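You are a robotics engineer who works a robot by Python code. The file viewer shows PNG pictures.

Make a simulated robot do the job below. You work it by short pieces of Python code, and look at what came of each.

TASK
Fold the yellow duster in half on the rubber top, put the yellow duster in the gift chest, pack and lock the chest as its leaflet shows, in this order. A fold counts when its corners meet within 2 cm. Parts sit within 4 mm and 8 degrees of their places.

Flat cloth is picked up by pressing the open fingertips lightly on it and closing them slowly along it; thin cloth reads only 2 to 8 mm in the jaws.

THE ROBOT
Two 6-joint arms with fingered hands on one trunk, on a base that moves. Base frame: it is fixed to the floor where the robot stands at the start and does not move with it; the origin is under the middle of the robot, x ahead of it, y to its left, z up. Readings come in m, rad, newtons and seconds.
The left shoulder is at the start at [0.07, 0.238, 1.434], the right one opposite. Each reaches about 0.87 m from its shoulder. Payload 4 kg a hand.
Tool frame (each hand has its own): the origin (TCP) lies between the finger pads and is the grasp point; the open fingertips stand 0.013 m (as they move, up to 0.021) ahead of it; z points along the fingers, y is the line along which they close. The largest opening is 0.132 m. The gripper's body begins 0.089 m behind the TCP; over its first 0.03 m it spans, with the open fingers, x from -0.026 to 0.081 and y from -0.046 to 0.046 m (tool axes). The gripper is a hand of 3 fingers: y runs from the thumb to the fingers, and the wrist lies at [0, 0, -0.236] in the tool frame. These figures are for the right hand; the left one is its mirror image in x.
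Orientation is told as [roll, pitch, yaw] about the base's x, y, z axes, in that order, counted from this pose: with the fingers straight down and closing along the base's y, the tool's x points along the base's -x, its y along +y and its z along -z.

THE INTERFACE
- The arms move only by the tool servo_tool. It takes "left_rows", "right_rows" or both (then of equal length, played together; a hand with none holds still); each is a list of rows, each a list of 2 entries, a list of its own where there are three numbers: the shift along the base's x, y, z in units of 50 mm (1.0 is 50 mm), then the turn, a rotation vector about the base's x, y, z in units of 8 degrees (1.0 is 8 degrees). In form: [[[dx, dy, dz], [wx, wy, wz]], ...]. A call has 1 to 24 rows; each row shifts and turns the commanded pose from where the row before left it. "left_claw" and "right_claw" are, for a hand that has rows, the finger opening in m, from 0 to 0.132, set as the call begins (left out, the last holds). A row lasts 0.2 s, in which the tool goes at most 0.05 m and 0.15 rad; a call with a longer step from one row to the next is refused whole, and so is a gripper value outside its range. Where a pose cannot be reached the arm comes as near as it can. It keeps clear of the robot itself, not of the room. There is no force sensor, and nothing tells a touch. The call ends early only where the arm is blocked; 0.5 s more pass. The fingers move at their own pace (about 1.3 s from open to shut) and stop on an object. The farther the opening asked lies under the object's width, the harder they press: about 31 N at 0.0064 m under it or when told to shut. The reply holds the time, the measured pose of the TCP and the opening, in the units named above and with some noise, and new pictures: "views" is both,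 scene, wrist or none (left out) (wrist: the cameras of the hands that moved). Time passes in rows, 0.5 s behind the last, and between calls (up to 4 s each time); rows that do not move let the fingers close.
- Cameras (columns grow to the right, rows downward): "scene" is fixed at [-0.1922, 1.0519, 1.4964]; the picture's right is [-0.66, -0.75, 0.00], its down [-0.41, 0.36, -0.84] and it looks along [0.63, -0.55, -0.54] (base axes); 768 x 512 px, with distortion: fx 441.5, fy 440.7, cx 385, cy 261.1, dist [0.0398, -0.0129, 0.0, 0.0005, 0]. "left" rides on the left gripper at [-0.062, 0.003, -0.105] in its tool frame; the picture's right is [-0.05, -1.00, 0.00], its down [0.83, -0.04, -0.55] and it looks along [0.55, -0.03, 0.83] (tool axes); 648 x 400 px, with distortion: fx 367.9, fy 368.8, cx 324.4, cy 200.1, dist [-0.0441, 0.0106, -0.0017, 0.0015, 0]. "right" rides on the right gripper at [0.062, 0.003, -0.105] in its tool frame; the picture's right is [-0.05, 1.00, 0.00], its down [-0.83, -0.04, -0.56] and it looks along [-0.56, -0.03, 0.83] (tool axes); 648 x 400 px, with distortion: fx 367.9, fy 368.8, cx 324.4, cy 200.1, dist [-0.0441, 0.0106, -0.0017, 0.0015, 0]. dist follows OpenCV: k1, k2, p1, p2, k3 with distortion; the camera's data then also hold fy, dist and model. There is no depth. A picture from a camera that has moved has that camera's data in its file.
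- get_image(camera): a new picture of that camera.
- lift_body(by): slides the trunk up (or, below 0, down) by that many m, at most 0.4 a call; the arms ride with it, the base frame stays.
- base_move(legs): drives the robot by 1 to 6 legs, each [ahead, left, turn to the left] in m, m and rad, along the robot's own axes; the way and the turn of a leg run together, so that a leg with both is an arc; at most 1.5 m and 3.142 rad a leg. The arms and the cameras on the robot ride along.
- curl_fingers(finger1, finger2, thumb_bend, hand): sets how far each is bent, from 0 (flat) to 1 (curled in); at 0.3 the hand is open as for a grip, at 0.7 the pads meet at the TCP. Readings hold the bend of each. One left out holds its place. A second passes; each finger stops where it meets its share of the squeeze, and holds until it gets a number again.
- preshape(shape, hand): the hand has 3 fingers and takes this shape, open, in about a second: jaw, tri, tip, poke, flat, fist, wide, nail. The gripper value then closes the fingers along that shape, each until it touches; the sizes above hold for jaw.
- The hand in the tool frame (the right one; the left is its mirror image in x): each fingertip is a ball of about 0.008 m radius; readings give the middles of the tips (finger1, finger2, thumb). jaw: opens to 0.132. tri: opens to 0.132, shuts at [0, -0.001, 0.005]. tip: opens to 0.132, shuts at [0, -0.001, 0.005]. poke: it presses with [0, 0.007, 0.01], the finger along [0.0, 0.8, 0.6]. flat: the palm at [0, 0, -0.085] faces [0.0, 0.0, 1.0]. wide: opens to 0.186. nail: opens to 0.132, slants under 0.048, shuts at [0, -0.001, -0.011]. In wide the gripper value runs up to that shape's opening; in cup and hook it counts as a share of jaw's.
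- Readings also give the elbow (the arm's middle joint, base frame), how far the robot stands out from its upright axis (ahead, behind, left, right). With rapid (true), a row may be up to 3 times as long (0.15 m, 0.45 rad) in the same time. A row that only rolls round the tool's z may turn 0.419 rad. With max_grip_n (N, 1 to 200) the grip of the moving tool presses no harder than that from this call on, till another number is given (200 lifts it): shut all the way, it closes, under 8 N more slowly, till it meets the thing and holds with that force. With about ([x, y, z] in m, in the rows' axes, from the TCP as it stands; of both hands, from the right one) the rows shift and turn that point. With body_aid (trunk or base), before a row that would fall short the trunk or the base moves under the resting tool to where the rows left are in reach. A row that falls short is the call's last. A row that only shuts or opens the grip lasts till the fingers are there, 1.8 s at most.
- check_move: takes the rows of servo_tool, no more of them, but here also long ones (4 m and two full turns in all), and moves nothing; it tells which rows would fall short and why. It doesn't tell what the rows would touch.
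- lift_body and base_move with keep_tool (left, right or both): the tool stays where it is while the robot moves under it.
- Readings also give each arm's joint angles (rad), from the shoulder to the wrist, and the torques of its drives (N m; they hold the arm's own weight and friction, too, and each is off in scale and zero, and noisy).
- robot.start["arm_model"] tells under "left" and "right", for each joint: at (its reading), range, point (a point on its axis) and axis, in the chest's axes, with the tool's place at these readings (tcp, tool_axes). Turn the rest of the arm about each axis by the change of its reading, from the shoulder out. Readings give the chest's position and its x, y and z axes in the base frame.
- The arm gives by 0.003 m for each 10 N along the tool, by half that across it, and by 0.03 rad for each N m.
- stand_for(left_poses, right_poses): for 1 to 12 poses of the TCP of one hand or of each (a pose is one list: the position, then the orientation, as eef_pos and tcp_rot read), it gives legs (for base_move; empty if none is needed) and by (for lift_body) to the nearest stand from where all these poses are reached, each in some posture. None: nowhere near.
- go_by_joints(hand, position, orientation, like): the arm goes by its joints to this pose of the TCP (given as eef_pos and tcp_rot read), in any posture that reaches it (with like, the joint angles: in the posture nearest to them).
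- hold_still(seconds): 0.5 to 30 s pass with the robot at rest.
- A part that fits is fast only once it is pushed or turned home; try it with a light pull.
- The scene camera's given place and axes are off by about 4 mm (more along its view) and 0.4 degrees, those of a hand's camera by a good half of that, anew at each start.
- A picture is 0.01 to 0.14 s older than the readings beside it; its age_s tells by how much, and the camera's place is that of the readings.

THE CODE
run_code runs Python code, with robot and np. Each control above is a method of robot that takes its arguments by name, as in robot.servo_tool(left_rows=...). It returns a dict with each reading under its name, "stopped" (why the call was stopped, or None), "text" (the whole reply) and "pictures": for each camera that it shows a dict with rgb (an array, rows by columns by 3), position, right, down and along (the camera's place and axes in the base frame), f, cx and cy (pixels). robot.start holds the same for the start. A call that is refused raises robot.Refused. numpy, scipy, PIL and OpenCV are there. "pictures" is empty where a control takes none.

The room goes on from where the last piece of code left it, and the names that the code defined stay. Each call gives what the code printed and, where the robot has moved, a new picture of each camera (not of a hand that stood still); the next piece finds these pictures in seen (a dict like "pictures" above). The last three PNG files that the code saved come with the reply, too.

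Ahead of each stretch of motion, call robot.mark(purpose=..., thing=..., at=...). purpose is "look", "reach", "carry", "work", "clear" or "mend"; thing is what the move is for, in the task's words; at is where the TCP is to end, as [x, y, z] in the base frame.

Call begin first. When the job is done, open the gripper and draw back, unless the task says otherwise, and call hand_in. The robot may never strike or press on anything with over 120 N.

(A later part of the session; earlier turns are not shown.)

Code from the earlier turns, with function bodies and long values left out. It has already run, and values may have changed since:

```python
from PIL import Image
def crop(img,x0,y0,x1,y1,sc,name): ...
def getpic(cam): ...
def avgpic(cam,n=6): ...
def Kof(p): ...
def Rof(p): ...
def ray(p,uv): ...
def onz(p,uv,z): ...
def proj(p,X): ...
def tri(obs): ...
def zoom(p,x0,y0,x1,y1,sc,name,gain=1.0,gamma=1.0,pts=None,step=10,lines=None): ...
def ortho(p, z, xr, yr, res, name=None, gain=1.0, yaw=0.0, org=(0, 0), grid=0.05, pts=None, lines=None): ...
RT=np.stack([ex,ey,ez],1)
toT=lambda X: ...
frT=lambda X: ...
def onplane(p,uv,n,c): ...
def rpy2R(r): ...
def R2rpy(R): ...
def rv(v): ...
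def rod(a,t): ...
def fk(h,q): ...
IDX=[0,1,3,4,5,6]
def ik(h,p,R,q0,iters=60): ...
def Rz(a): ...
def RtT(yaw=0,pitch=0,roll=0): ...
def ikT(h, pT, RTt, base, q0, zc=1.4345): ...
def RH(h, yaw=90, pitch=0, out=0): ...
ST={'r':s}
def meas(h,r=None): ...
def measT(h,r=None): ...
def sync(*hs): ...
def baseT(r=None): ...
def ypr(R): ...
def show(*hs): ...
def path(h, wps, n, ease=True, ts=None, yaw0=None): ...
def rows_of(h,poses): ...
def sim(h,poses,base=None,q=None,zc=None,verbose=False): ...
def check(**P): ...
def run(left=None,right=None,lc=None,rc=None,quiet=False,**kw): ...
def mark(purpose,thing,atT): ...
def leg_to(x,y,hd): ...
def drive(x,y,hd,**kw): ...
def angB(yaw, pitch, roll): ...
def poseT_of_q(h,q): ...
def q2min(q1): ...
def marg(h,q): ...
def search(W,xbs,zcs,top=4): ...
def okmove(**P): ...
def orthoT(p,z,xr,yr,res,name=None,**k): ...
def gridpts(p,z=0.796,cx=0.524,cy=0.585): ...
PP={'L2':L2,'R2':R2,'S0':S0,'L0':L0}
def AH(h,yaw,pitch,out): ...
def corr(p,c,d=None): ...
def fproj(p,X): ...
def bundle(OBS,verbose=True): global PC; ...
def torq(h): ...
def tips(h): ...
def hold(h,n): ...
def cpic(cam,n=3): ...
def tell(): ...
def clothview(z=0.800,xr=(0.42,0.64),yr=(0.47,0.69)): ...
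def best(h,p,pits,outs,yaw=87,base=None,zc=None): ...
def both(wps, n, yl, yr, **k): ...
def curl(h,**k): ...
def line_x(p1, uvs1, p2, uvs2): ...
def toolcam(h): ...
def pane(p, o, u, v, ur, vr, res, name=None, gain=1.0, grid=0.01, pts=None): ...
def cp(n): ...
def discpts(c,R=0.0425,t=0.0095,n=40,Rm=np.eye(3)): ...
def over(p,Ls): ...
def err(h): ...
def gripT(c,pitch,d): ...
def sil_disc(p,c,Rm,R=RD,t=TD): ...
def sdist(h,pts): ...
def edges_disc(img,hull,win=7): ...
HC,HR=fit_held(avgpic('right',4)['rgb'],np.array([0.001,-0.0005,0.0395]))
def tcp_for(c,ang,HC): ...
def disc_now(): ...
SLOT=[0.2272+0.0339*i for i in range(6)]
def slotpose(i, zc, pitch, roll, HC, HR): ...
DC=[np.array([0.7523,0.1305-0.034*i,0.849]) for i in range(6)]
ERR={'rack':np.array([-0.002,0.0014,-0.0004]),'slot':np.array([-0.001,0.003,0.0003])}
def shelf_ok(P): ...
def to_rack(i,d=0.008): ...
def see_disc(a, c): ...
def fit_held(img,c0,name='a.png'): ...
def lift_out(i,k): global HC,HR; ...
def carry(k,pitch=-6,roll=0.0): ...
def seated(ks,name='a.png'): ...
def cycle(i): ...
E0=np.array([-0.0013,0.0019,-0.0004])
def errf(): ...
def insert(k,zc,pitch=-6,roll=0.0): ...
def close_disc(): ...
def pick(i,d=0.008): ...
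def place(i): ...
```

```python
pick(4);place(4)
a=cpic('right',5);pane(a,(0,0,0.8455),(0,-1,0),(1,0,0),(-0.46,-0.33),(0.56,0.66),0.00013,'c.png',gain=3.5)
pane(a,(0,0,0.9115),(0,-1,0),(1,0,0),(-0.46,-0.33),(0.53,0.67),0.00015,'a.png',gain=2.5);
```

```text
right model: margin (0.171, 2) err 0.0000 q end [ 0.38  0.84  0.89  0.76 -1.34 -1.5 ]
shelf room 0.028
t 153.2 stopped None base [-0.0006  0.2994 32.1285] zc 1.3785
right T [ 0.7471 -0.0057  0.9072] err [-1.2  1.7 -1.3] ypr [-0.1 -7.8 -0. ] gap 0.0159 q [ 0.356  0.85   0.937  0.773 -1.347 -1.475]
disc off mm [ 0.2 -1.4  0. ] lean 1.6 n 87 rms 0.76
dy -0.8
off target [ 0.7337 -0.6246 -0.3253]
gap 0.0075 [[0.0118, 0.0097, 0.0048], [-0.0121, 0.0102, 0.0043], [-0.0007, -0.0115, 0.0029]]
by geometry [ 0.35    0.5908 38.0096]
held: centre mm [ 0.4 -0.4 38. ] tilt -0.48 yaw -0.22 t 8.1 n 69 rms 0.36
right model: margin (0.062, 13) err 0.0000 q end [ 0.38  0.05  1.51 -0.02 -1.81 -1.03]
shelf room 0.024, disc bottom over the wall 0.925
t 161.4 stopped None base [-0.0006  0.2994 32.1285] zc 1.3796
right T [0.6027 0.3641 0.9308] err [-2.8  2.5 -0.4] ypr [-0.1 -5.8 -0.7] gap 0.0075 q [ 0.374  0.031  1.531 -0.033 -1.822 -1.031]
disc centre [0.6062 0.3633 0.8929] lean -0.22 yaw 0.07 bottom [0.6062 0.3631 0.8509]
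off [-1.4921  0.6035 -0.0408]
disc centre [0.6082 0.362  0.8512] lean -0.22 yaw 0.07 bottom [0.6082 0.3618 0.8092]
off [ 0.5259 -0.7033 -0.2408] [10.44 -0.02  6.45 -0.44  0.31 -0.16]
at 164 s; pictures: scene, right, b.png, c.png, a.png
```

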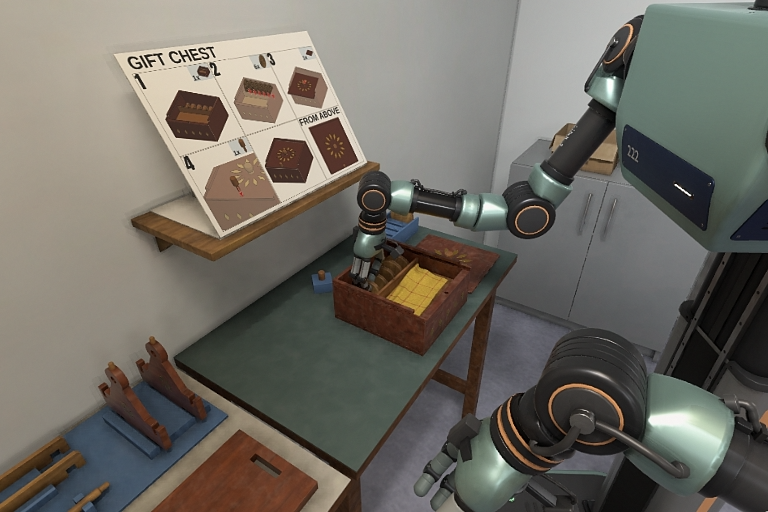

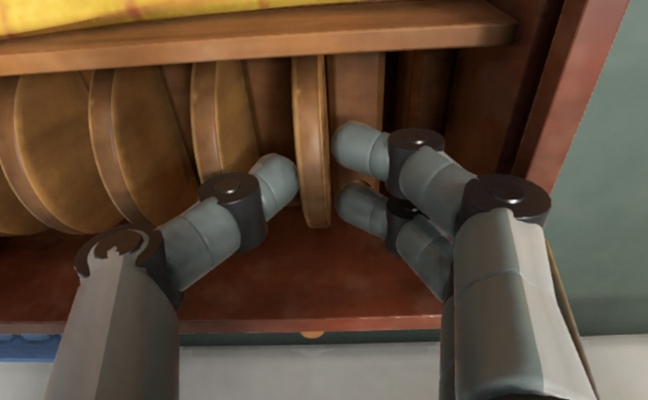

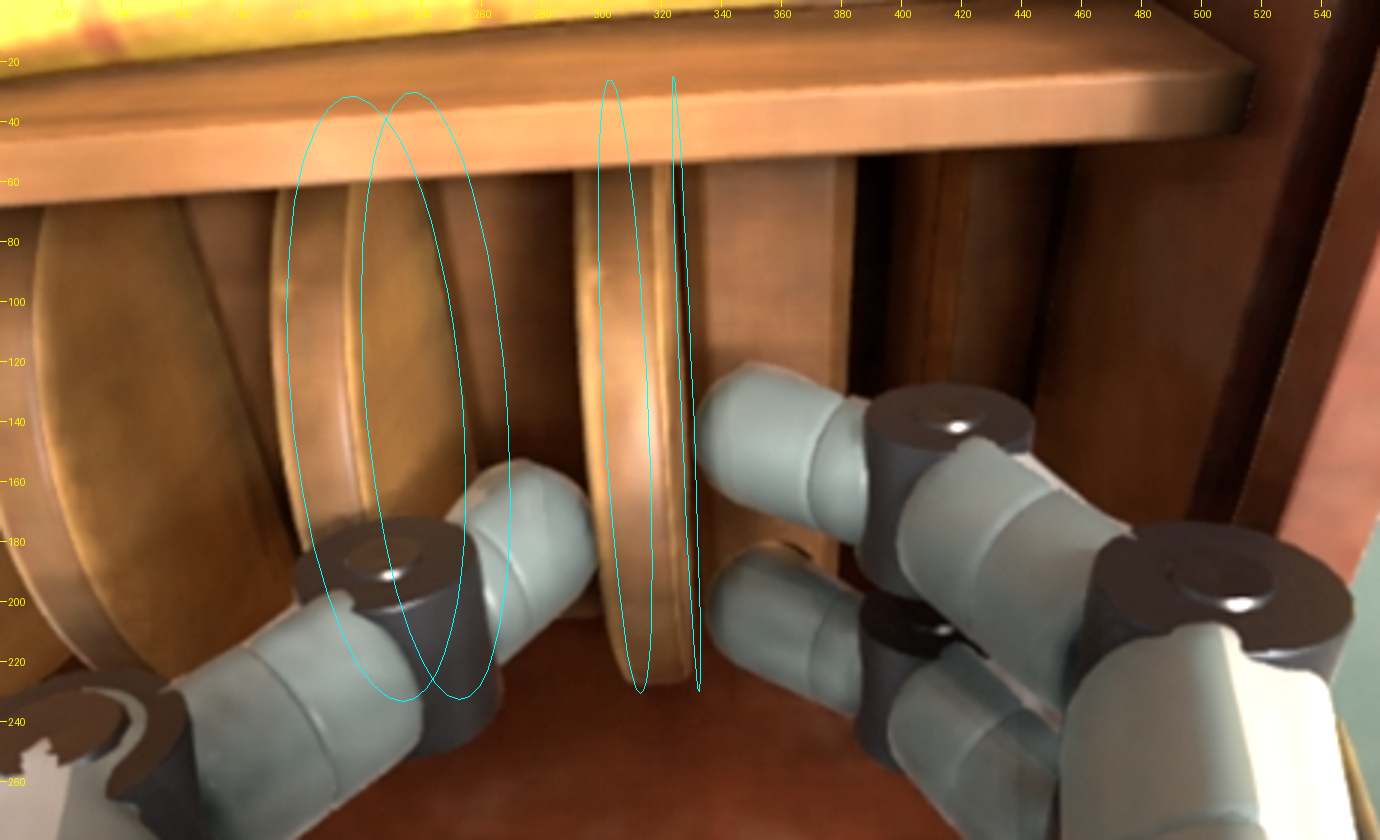

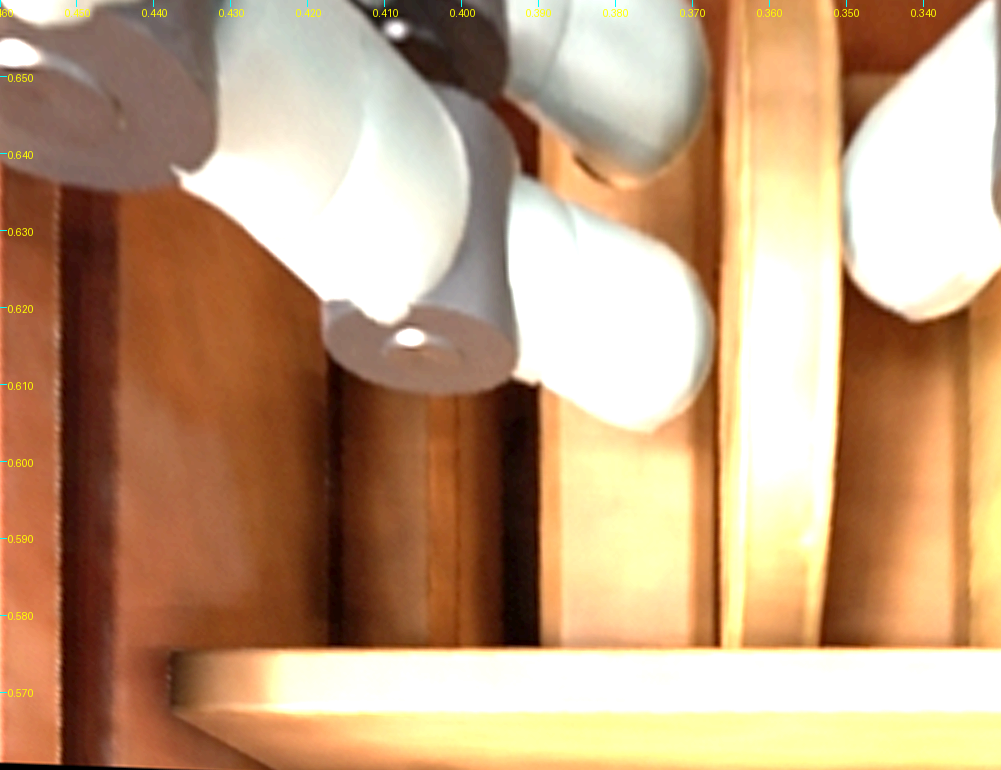

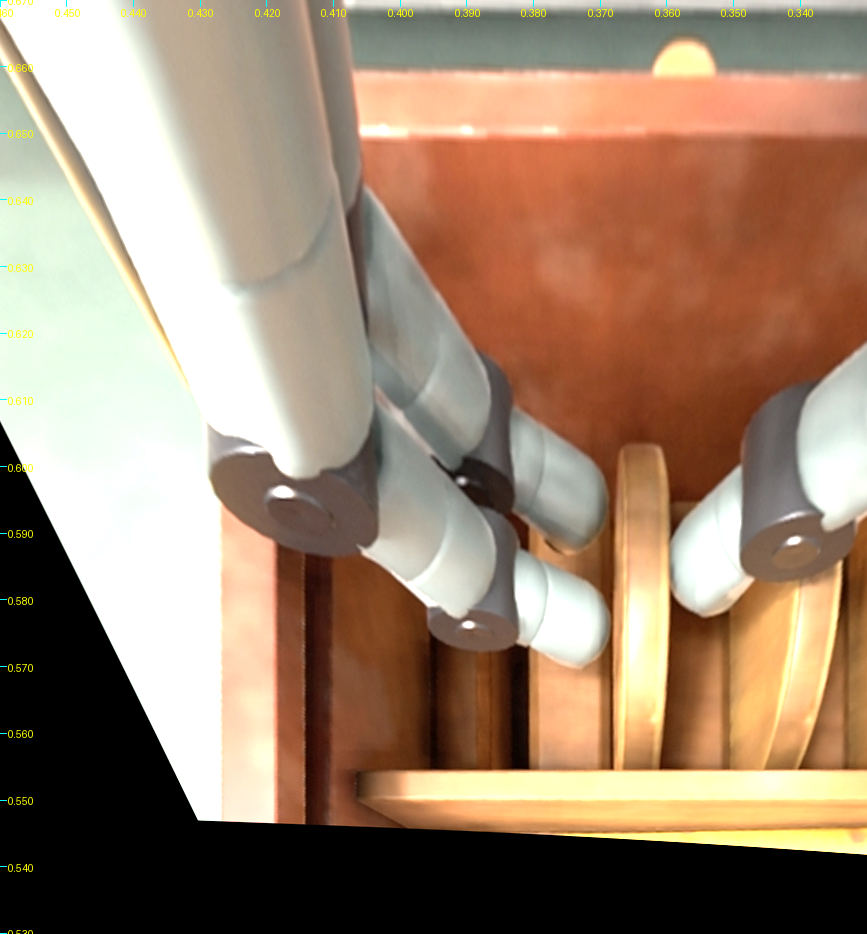

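```python
SLOT[5]=0.3962
pick(5,d=0.0072);lift_out(5,5);ERR['slot']=E0.copy()
p1=carry(5,pitch=-4,roll=1.5)
assert np.abs(measT('right')[0]-p1).max()<0.003
o=insert(5,0.8725,pitch=-4,roll=1.5);print(tips('right'))
```

```text
right model: margin (0.168, 3) err 0.0000 q end [ 0.39  0.89  0.81  0.81 -1.3  -1.58]
shelf room 0.029
t 168.2 stopped None base [-0.0006  0.2994 32.1285] zc 1.38
right T [ 0.7471 -0.0397  0.9084] err [-1.   1.7 -0.9] ypr [-0.  -7.9  0.1] gap 0.0164 q [ 0.351  0.895  0.871  0.826 -1.316 -1.545]
disc off mm [ 1.4 -1.2  0. ] lean 0.8 n 84 rms 0.83
dy -0.7
off target [ 0.2901 -1.2114  0.3825]
gap 0.0076 [[0.0122, 0.0106, 0.0049], [-0.012, 0.0099, 0.0044], [-0.0002, -0.0114, 0.0031]]
by geometry [ 0.359   1.2058 39.5276]
held: centre mm [ 0.6 -0.2 39.5] tilt -0.06 yaw -0.44 t 8.3 n 70 rms 0.39
right model: margin (0.069, 14) err 0.0000 q end [ 0.45  0.01  1.42 -0.01 -1.8  -1.01]
shelf room 0.015, disc bottom over the wall 0.923
Traceback (most recent call last):
  File "code73", line 4, in <module>
    p1=carry(5,pitch=-4,roll=1.5)
  File "code68", line 10, in carry
    assert sc>0.015 and lo>0.917 and okmove(right=PR)
           ^^^^^^^^^^^^^^^^^^^^^^^^^^^^^^^^^^^^^^^^^^
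AssertionError
at 172 s; pictures: scene, right, a.png
```

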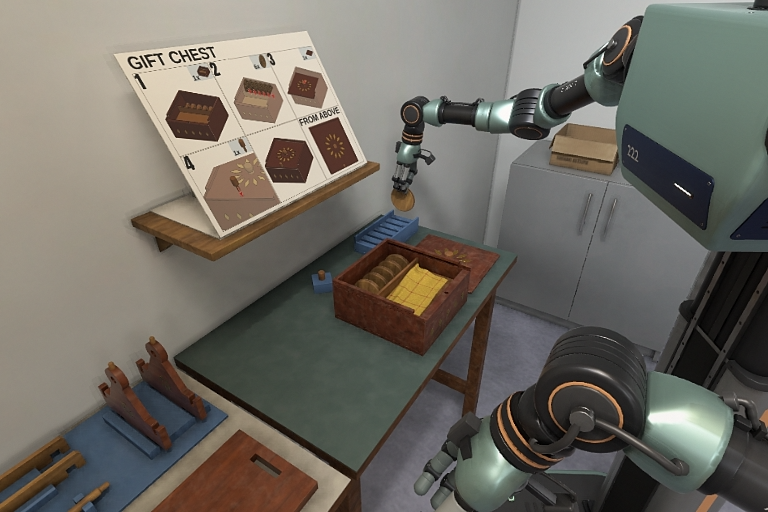

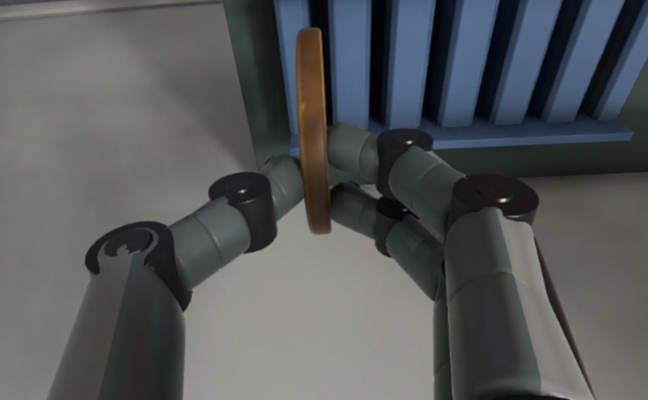

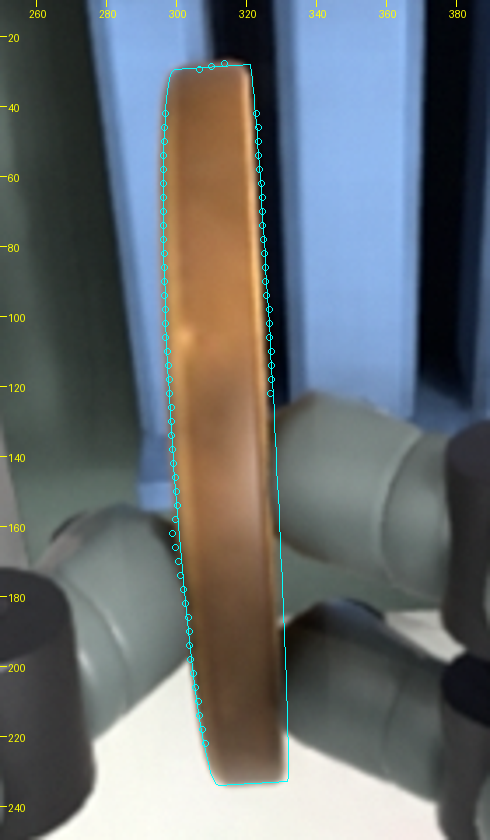

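```python
p1=carry(5,pitch=-6,roll=1.5)
assert np.abs(measT('right')[0]-p1).max()<0.003
o=insert(5,0.8732,pitch=-6,roll=1.5);print(tips('right'))
```

```text
right model: margin (0.067, 14) err 0.0000 q end [ 0.42 -0.    1.45 -0.04 -1.78 -1.01]
shelf room 0.024, disc bottom over the wall 0.923
t 176.9 stopped None base [-0.0006  0.2994 32.1285] zc 1.3787
right T [0.6044 0.3936 0.9325] err [-1.1  1.6 -0.3] ypr [-0.3 -5.9  1.6] gap 0.0066 q [ 0.414 -0.014  1.477 -0.044 -1.787 -1.018]
disc centre [0.6079 0.3945 0.8931] lean 1.62 yaw 0.31 bottom [0.6079 0.3957 0.8511]
off [ 0.1957 -0.3481  0.127 ]
disc centre [0.6076 0.3947 0.8738] lean 1.67 yaw 0.37 bottom [0.6076 0.396  0.8318]
off [-0.0651 -0.6877  0.627 ] [11.49 -0.48  5.07 -0.14  0.4  -0.18]
[[0.5925 0.4046 0.9074]
 [0.616  0.4041 0.9093]
 [0.6047 0.383  0.9092]]
at 178 s; pictures: scene, right
```

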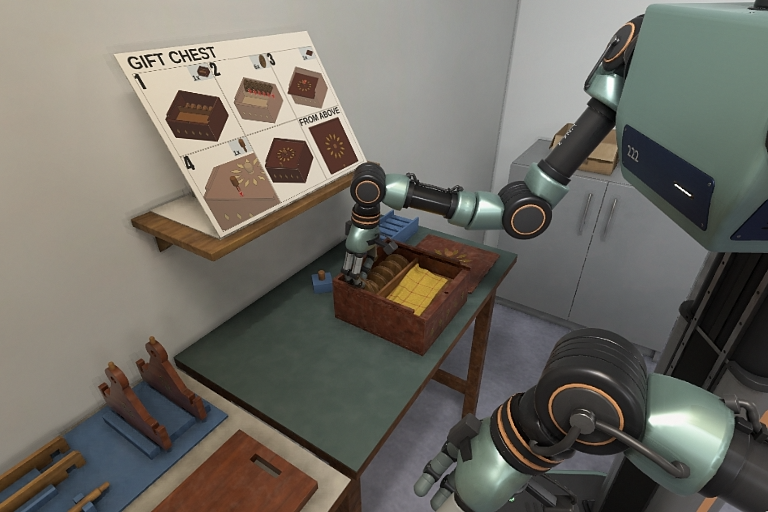

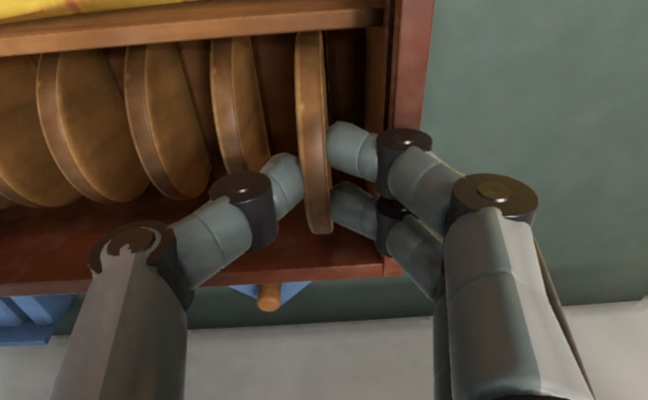

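```python
mark('clear','disc 6',(0.603,0.39,0.95))
curl('right',thumb_bend=0.645);PP['R12']=avgpic('right',5)
seated([2,3,4,5],'c.png')
pane(cp('R9'),(0,0,0.8055),(0,-1,0),(1,0,0),(-0.21,0.08),(0.51,0.68),0.0002,'a.png',gain=1.8)
pane(cp('L0'),(0,0,0.8055),(0,-1,0),(1,0,0),(-0.21,0.08),(0.40,0.50),0.0002,'b.png',gain=1.3);
```

```text
at 179 s; pictures: scene, right, c.png, a.png, b.png
```

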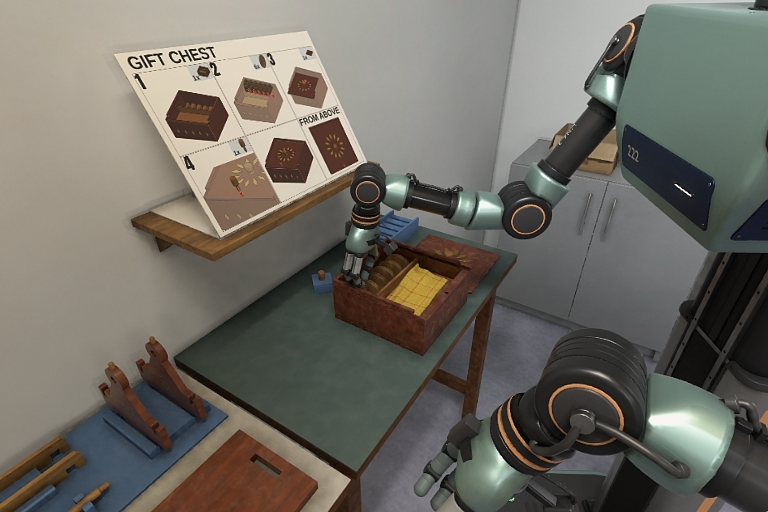

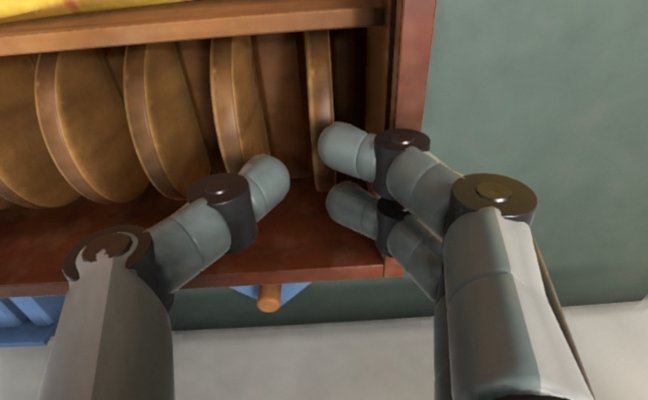

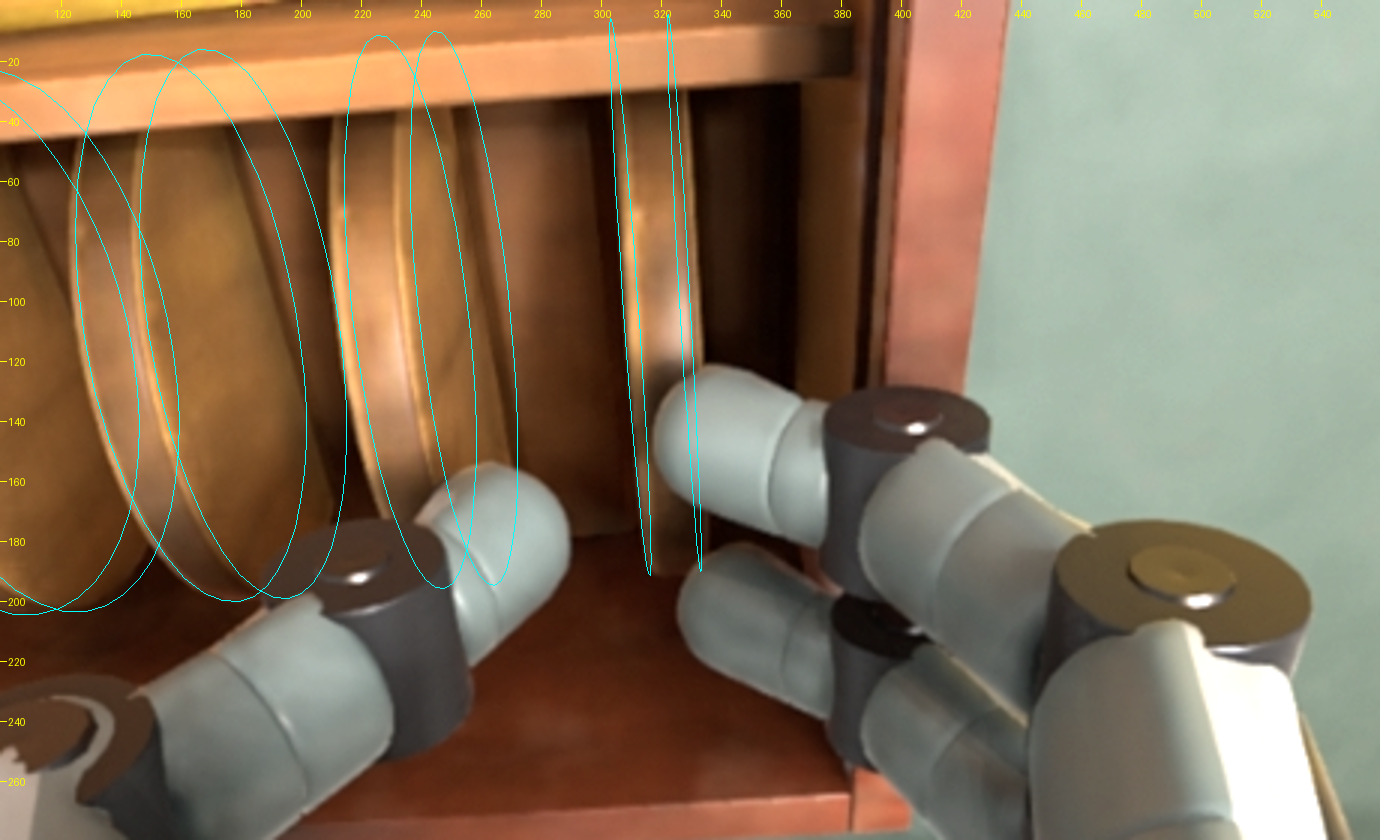

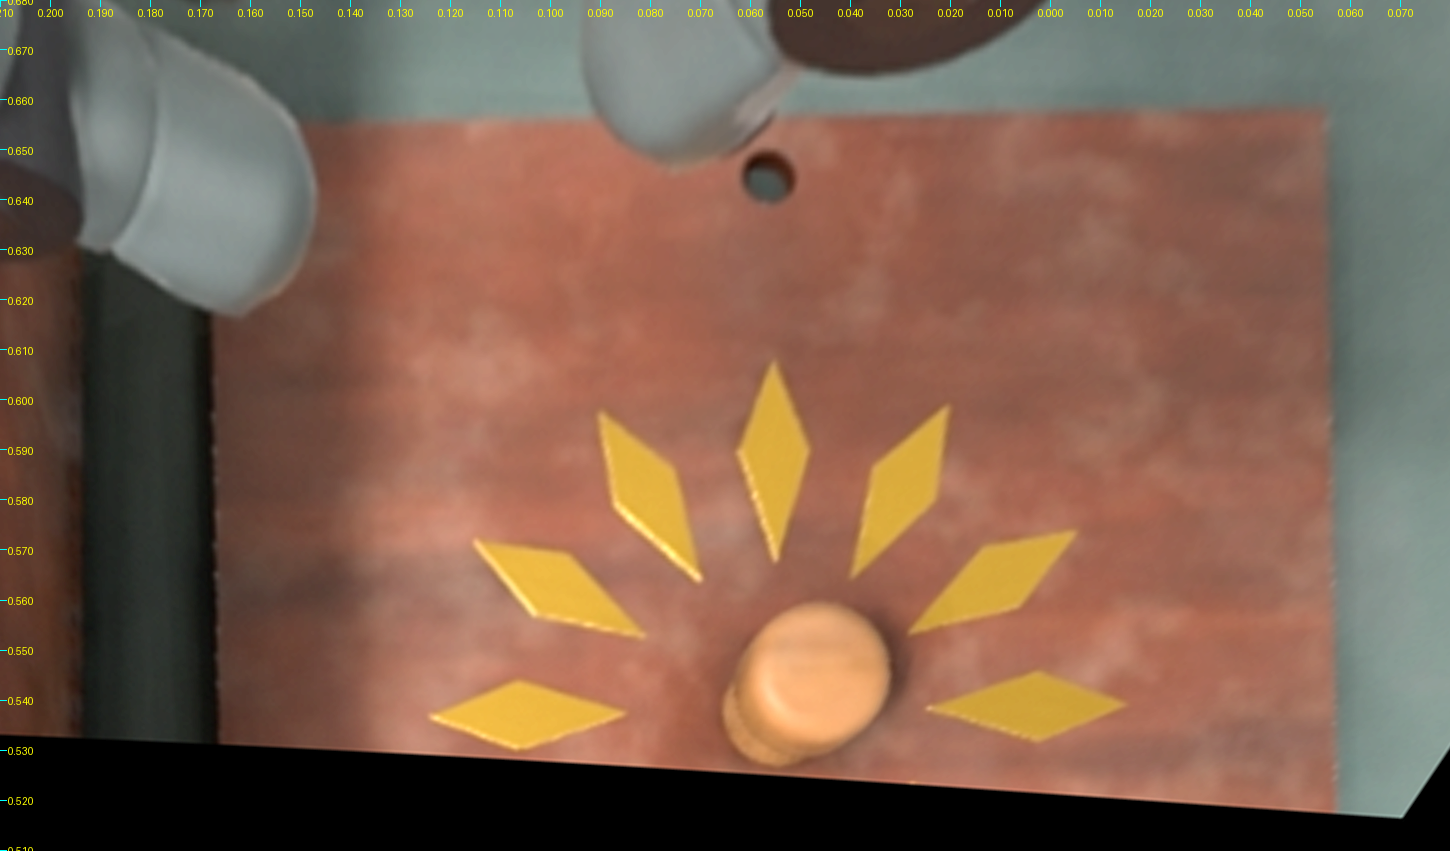

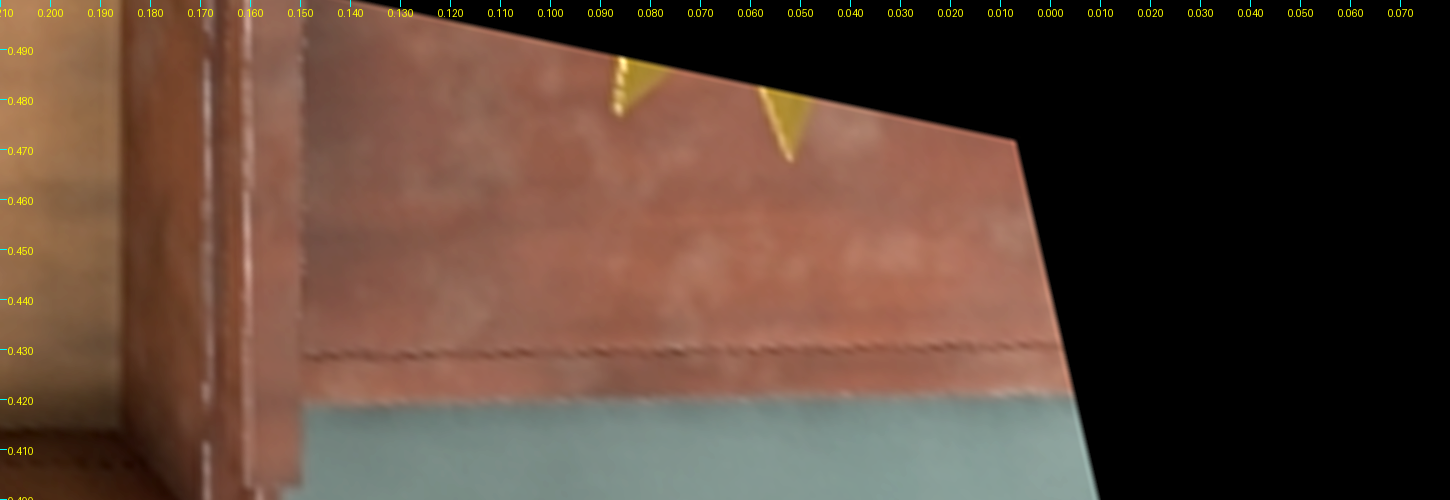

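```python
A=[pane(cp('L5'),(0,0,z),(0,-1,0),(1,0,0),(-0.44,-0.40),(0.405,0.465),0.0001,gain=1.6,grid=0.005) for z in (0.897,0.905)]
B_=[pane(cp('L0'),(0,0,z),(0,-1,0),(1,0,0),(-0.44,-0.40),(0.405,0.465),0.0001,gain=1.6,grid=0.005) for z in (0.897,0.905)]
C_=[pane(cp('R5'),(0,0,z),(0,-1,0),(1,0,0),(-0.22,-0.18),(0.405,0.465),0.0001,gain=2.2,grid=0.005) for z in (0.897,0.905)]
D_=[pane(cp('L0'),(0,0,z),(0,-1,0),(1,0,0),(-0.22,-0.18),(0.405,0.465),0.0001,gain=1.6,grid=0.005) for z in (0.897,0.905)]
top=np.hstack([x[:600,:400] for x in A+B_]);bot=np.hstack([x[:600,:400] for x in C_+D_])
Image.fromarray(np.vstack([top,bot])).save('a.png')
zoom(cp('R9'),150,0,240,70,10,'b.png',gain=1.5,step=10)
zoom(cp('S0'),425,230,510,300,14,'c.png',gain=1.8,step=10)
print(toT(cp('R9')['position']),toT(cp('L5')['position']),toT(cp('R5')['position']),toT(cp('L0')['position']))
```

```text
[0.4621 0.1354 1.0577] [0.3817 0.4612 1.0329] [0.3784 0.1697 1.0352] [0.5795 0.3286 1.2321]
at 179 s; pictures: a.png, b.png, c.png
```

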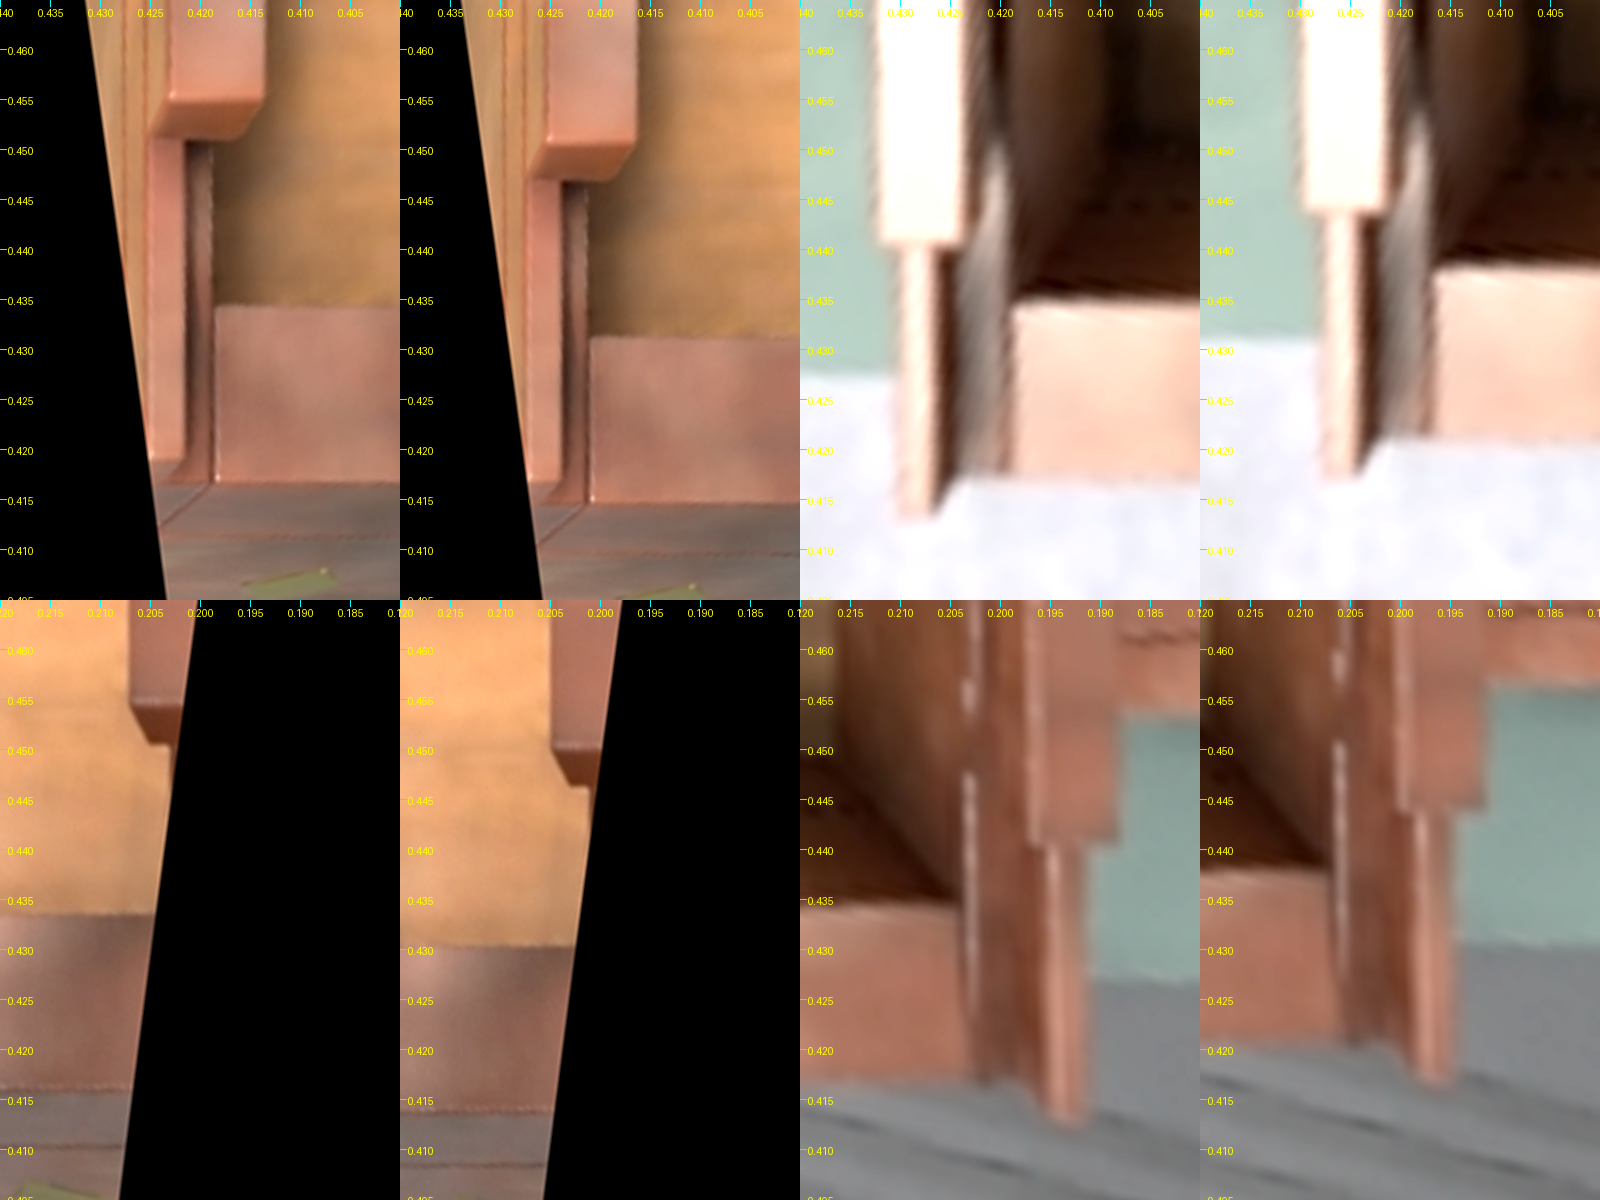

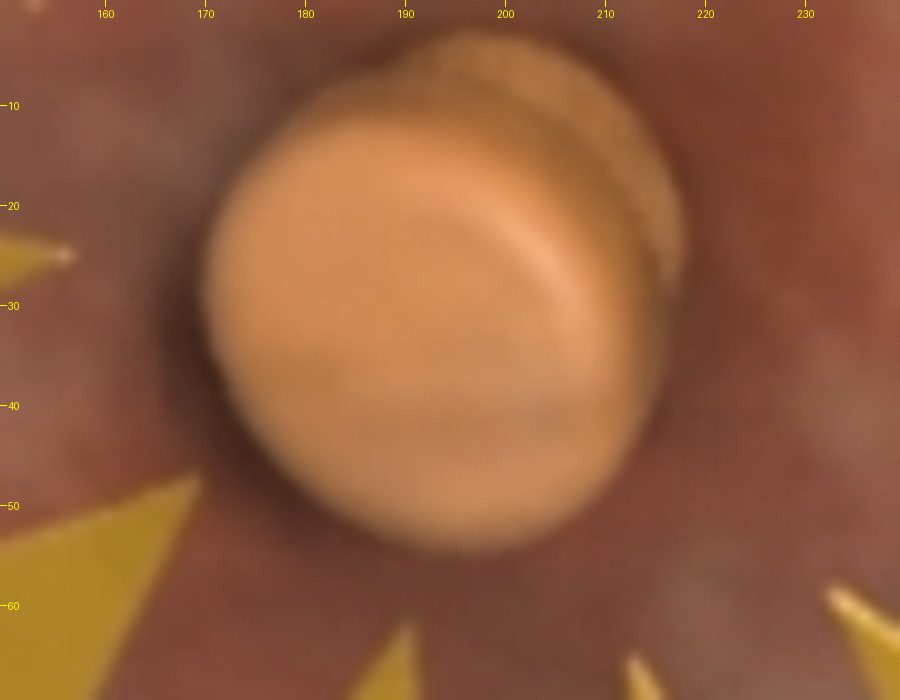

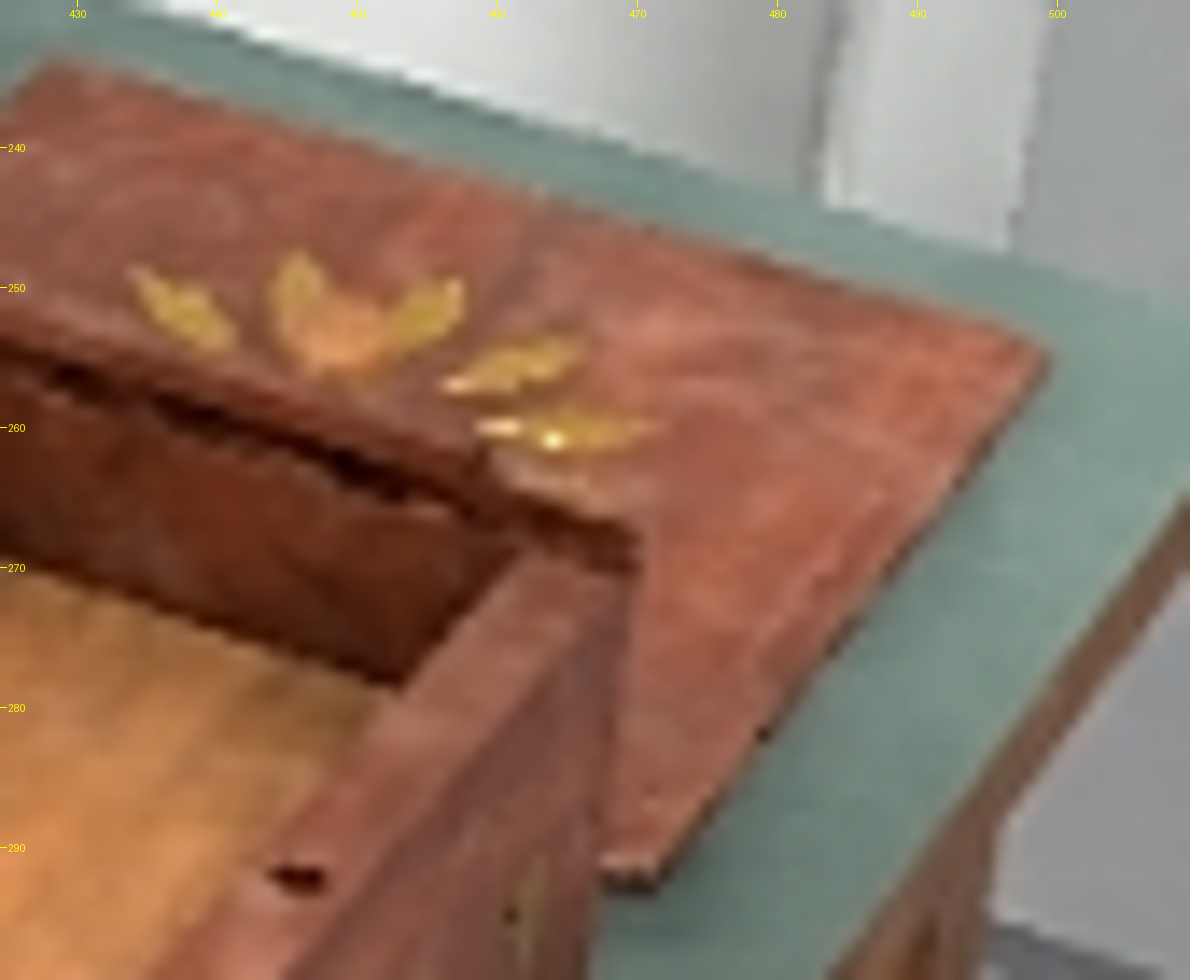

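```python
WL=[(0.538,0.0545,0.83,0),(0.53,0.06,0.96,0),(0.42,0.18,0.96,-90),(0.319,0.3115,0.95,-180),(0.319,0.3115,0.925,-180),(0.43,0.3115,0.925,-180),(0.535,0.3115,0.925,-180),(0.535,0.3115,0.97,-180)]
res=[]
for hd in (10,20,32,42):
 for xb in (-0.24,-0.2,-0.16,-0.12,-0.08):
  for yb in (0.2,0.26,0.32,0.38,0.44):
   for zc in (1.38,1.44,1.49):
    ms=[];Q=[]
    for x,y,z,yw in WL:
        q,e,mg,pts=ikT('right',(x,y,z),RtT(yw,0,0),(xb,yb,hd),np.array([0.5,0.3,0,1.3,0.2,-1.6,-1.3-np.radians(yw)]),zc);ms.append(marg('right',q)-10*e);Q.append(q)
        if ms[-1]<-0.03: break
    res.append((round(min(ms),3),hd,xb,yb,zc,np.round(ms,2),np.round(Q[-1][IDX],2)))
for r in sorted(res,key=lambda r:-r[0])[:12]: print(*r)
```

```text
0.35 42 -0.08 0.32 1.49 [0.35 0.54 0.56 0.35 0.42 0.44 0.5  0.38] [ 0.13  0.5   1.48  0.5  -1.62  2.26]
0.26 42 -0.08 0.26 1.49 [0.45 0.75 0.54 0.26 0.27 0.39 0.48 0.35] [ 0.26  0.34  1.39  0.33 -1.66  2.24]
0.216 42 -0.12 0.32 1.44 [0.39 0.5  0.53 0.22 0.28 0.33 0.4  0.29] [ 0.25  0.56  1.44  0.55 -1.72  2.23]
0.181 32 -0.08 0.38 1.44 [0.43 0.79 0.54 0.18 0.26 0.27 0.34 0.22] [ 0.25  0.42  1.53  0.42 -1.79  2.11]
0.172 32 -0.08 0.32 1.49 [0.23 0.64 0.45 0.17 0.19 0.38 0.48 0.34] [ 0.33  0.23  1.32  0.22 -1.67  2.07]
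0.156 32 -0.12 0.44 1.38 [0.29 0.78 0.16 0.24 0.3  0.27 0.27 0.17] [ 0.31  0.64  1.52  0.63 -1.84  2.09]
0.152 42 -0.12 0.26 1.49 [0.15 0.75 0.53 0.29 0.37 0.42 0.54 0.4 ] [ 0.38  0.36  1.2   0.34 -1.61  2.18]
0.151 42 -0.12 0.2 1.49 [0.21 0.62 0.38 0.15 0.16 0.42 0.36 0.43] [ 0.51  0.24  1.05  0.21 -1.58  2.19]
0.148 42 -0.16 0.26 1.44 [0.18 0.64 0.46 0.15 0.22 0.31 0.46 0.32] [ 0.51  0.41  1.14  0.35 -1.68  2.14]
0.139 42 -0.16 0.2 1.44 [0.23 0.51 0.29 0.14 0.22 0.31 0.3  0.37] [ 0.65  0.28  0.98  0.22 -1.64  2.15]
0.139 42 -0.08 0.26 1.44 [0.7  0.49 0.47 0.14 0.22 0.24 0.33 0.21] [ 0.27  0.39  1.52  0.38 -1.8   2.29]
0.137 32 -0.08 0.32 1.44 [0.54 0.61 0.37 0.14 0.16 0.23 0.33 0.2 ] [ 0.35  0.25  1.46  0.25 -1.81  2.1 ]
at 179 s; pictures: none, as the robot has not moved
```

```python
import inspect
print(measT('right'), measT('left'))
print(baseT())
from PIL import Image
p=robot.get_image(camera='scene')
print(p.keys())
```

```text
(array([0.6056, 0.3937, 0.9131]), array([[-0.9948,  0.0013,  0.1019],
       [ 0.0042,  0.9996,  0.0286],
       [-0.1018,  0.0288, -0.9944]])) (array([0.2071, 0.8258, 1.0295]), array([[ 0.8865,  0.1298,  0.4441],
       [ 0.0571, -0.9832,  0.1734],
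       [ 0.4591, -0.1284, -0.8791]]))
(np.float64(-0.000607543399505332), np.float64(0.29936432802025315), np.float64(32.128454790989146))
dict_keys(['stopped', 'text', 'taken', 'pictures'])
at 179 s; pictures: none, as the robot has not moved
```

```python
s=cpic('scene',3);Image.fromarray(s['rgb']).resize((1536,1024),Image.BICUBIC).save('s.png')
r_=cpic('right',2);Image.fromarray(r_['rgb']).save('r.png')
print(list(PP.keys()))
print(ST['r']['text'])
```

```text
['L2', 'R2', 'S0', 'L0', 'L3', 'R3', 'L1', 'R1', 'L4', 'L5', 'R5', 'L6', 'R6', 'S6', 'R7', 'R8', 'R9', 'R10', 'R11', 'R12']
time_s: 179.4
left_eef_pos: [-0.0285, 0.8509, 1.0295]
left_tcp_rot: [-0.145, 0.477, -2.798]
left_finger_gap: 0.0211
left_shape: jaw
left_bend: [0.64, 0.64, 0.63]
left_fingertips: [[-0.0116, 0.0183, 0.0049], [0.012, 0.0176, 0.0051], [0.0001, -0.0201, 0.0039]]
left_joint angles: [-0.215, 0.983, 0.0, 2.255, 0.785, -1.286, -1.454]
left_joint torques: [5.57, 9.33, -0.32, 3.19, -0.17, 0.4, 0.02]
left_elbow: [-0.413, 0.6732, 1.1972]
right_eef_pos: [0.4736, 0.5454, 0.9131]
right_tcp_rot: [0.029, -0.102, 0.275]
right_finger_gap: 0.0147
right_shape: fingers
right_bend: [0.7, 0.69, 0.64]
right_fingertips: [[0.0121, 0.0089, 0.0038], [-0.0112, 0.0109, 0.0043], [0.0007, -0.0181, 0.0042]]
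right_joint angles: [0.401, -0.012, 0.0, 1.433, -0.04, -1.731, -1.016]
right_joint torques: [10.83, -0.49, -0.2, 5.88, -0.22, 0.31, -0.13]
right_elbow: [0.2426, 0.2989, 1.0975]
trunk travel left (down, up): [-0.825, 0.115]
robot x, y, heading: [-0.0831, 0.2876, 0.84]
stands out: [0.604, 0.264, 0.586, 0.296]
chest position: [-0.0803, 0.291, 1.3787]
chest axes: [[0.6709, 0.7415, -0.0019], [-0.7415, 0.6709, -0.0008], [0.0007, 0.0019, 1.0]]
at 179 s; pictures: s.png, r.png
```

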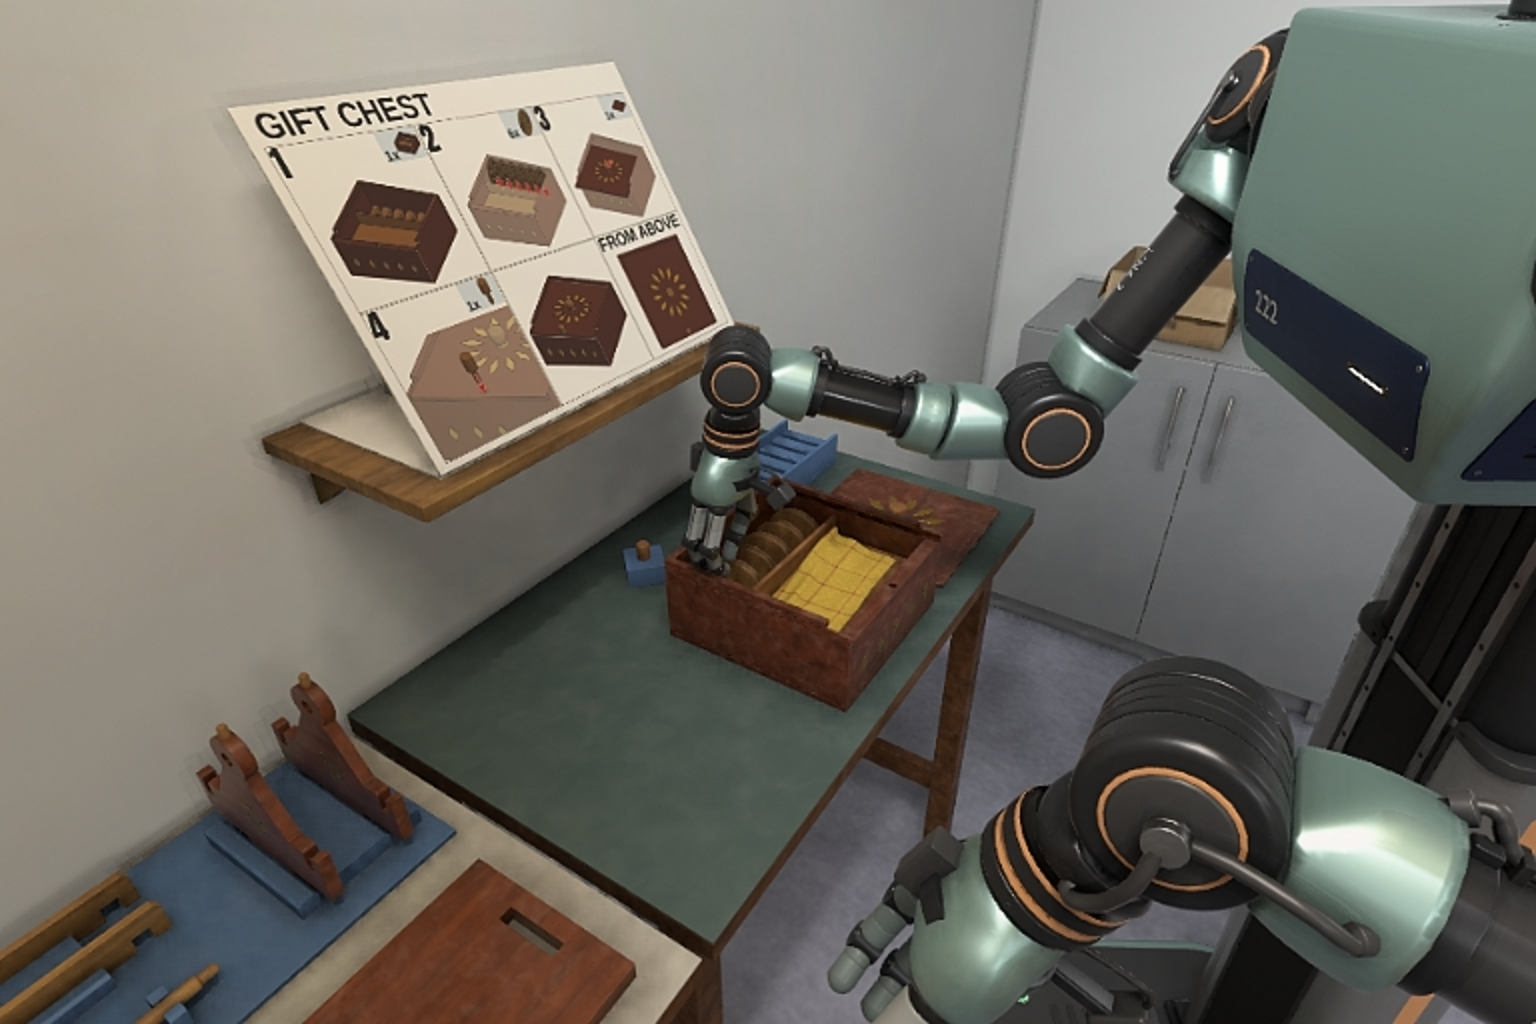

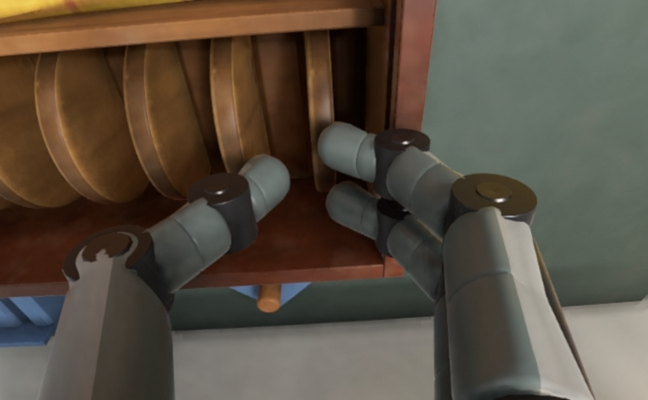

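```python
zoom(s,110,25,380,245,5,'a.png',step=0)
for k in ['R7','R8','R9','R10','R11','R12','R5','R6','R3','R2']:
    p=cp(k);print(k,np.round(toT(p['position']),3),np.round(RT.T@p['along'],2) if 'RT' in globals() else '')
W=Image.new('RGB',(648*3,400*3))
for i,k in enumerate(['R2','R3','R5','R6','R7','R8','R9','R11','R12']):
    W.paste(Image.fromarray(PP[k]['rgb']),(648*(i%3),400*(i//3)))
W.save('b.png')
```

```text
R7 [0.465 0.172 1.053] [ 0.48  0.55 -0.68]
R8 [0.463 0.136 1.058] [ 0.69 -0.03 -0.72]
R9 [0.462 0.135 1.058] [ 0.69 -0.02 -0.72]
R10 [0.664 0.14  1.013] [ 0.66 -0.03 -0.75]
R11 [0.522 0.238 1.066] [ 0.66 -0.03 -0.75]
R12 [0.532 0.397 1.013] [ 0.64 -0.01 -0.77]
R5 [0.378 0.17  1.035] [ 0.03  0.71 -0.7 ]
R6 [0.479 0.149 1.047] [ 0.27  0.69 -0.67]
R3 [0.515 0.452 0.942] [ 0.08  0.59 -0.8 ]
R2 [0.401 0.433 1.043] [ 0.8   0.19 -0.58]
at 179 s; pictures: a.png, b.png
```

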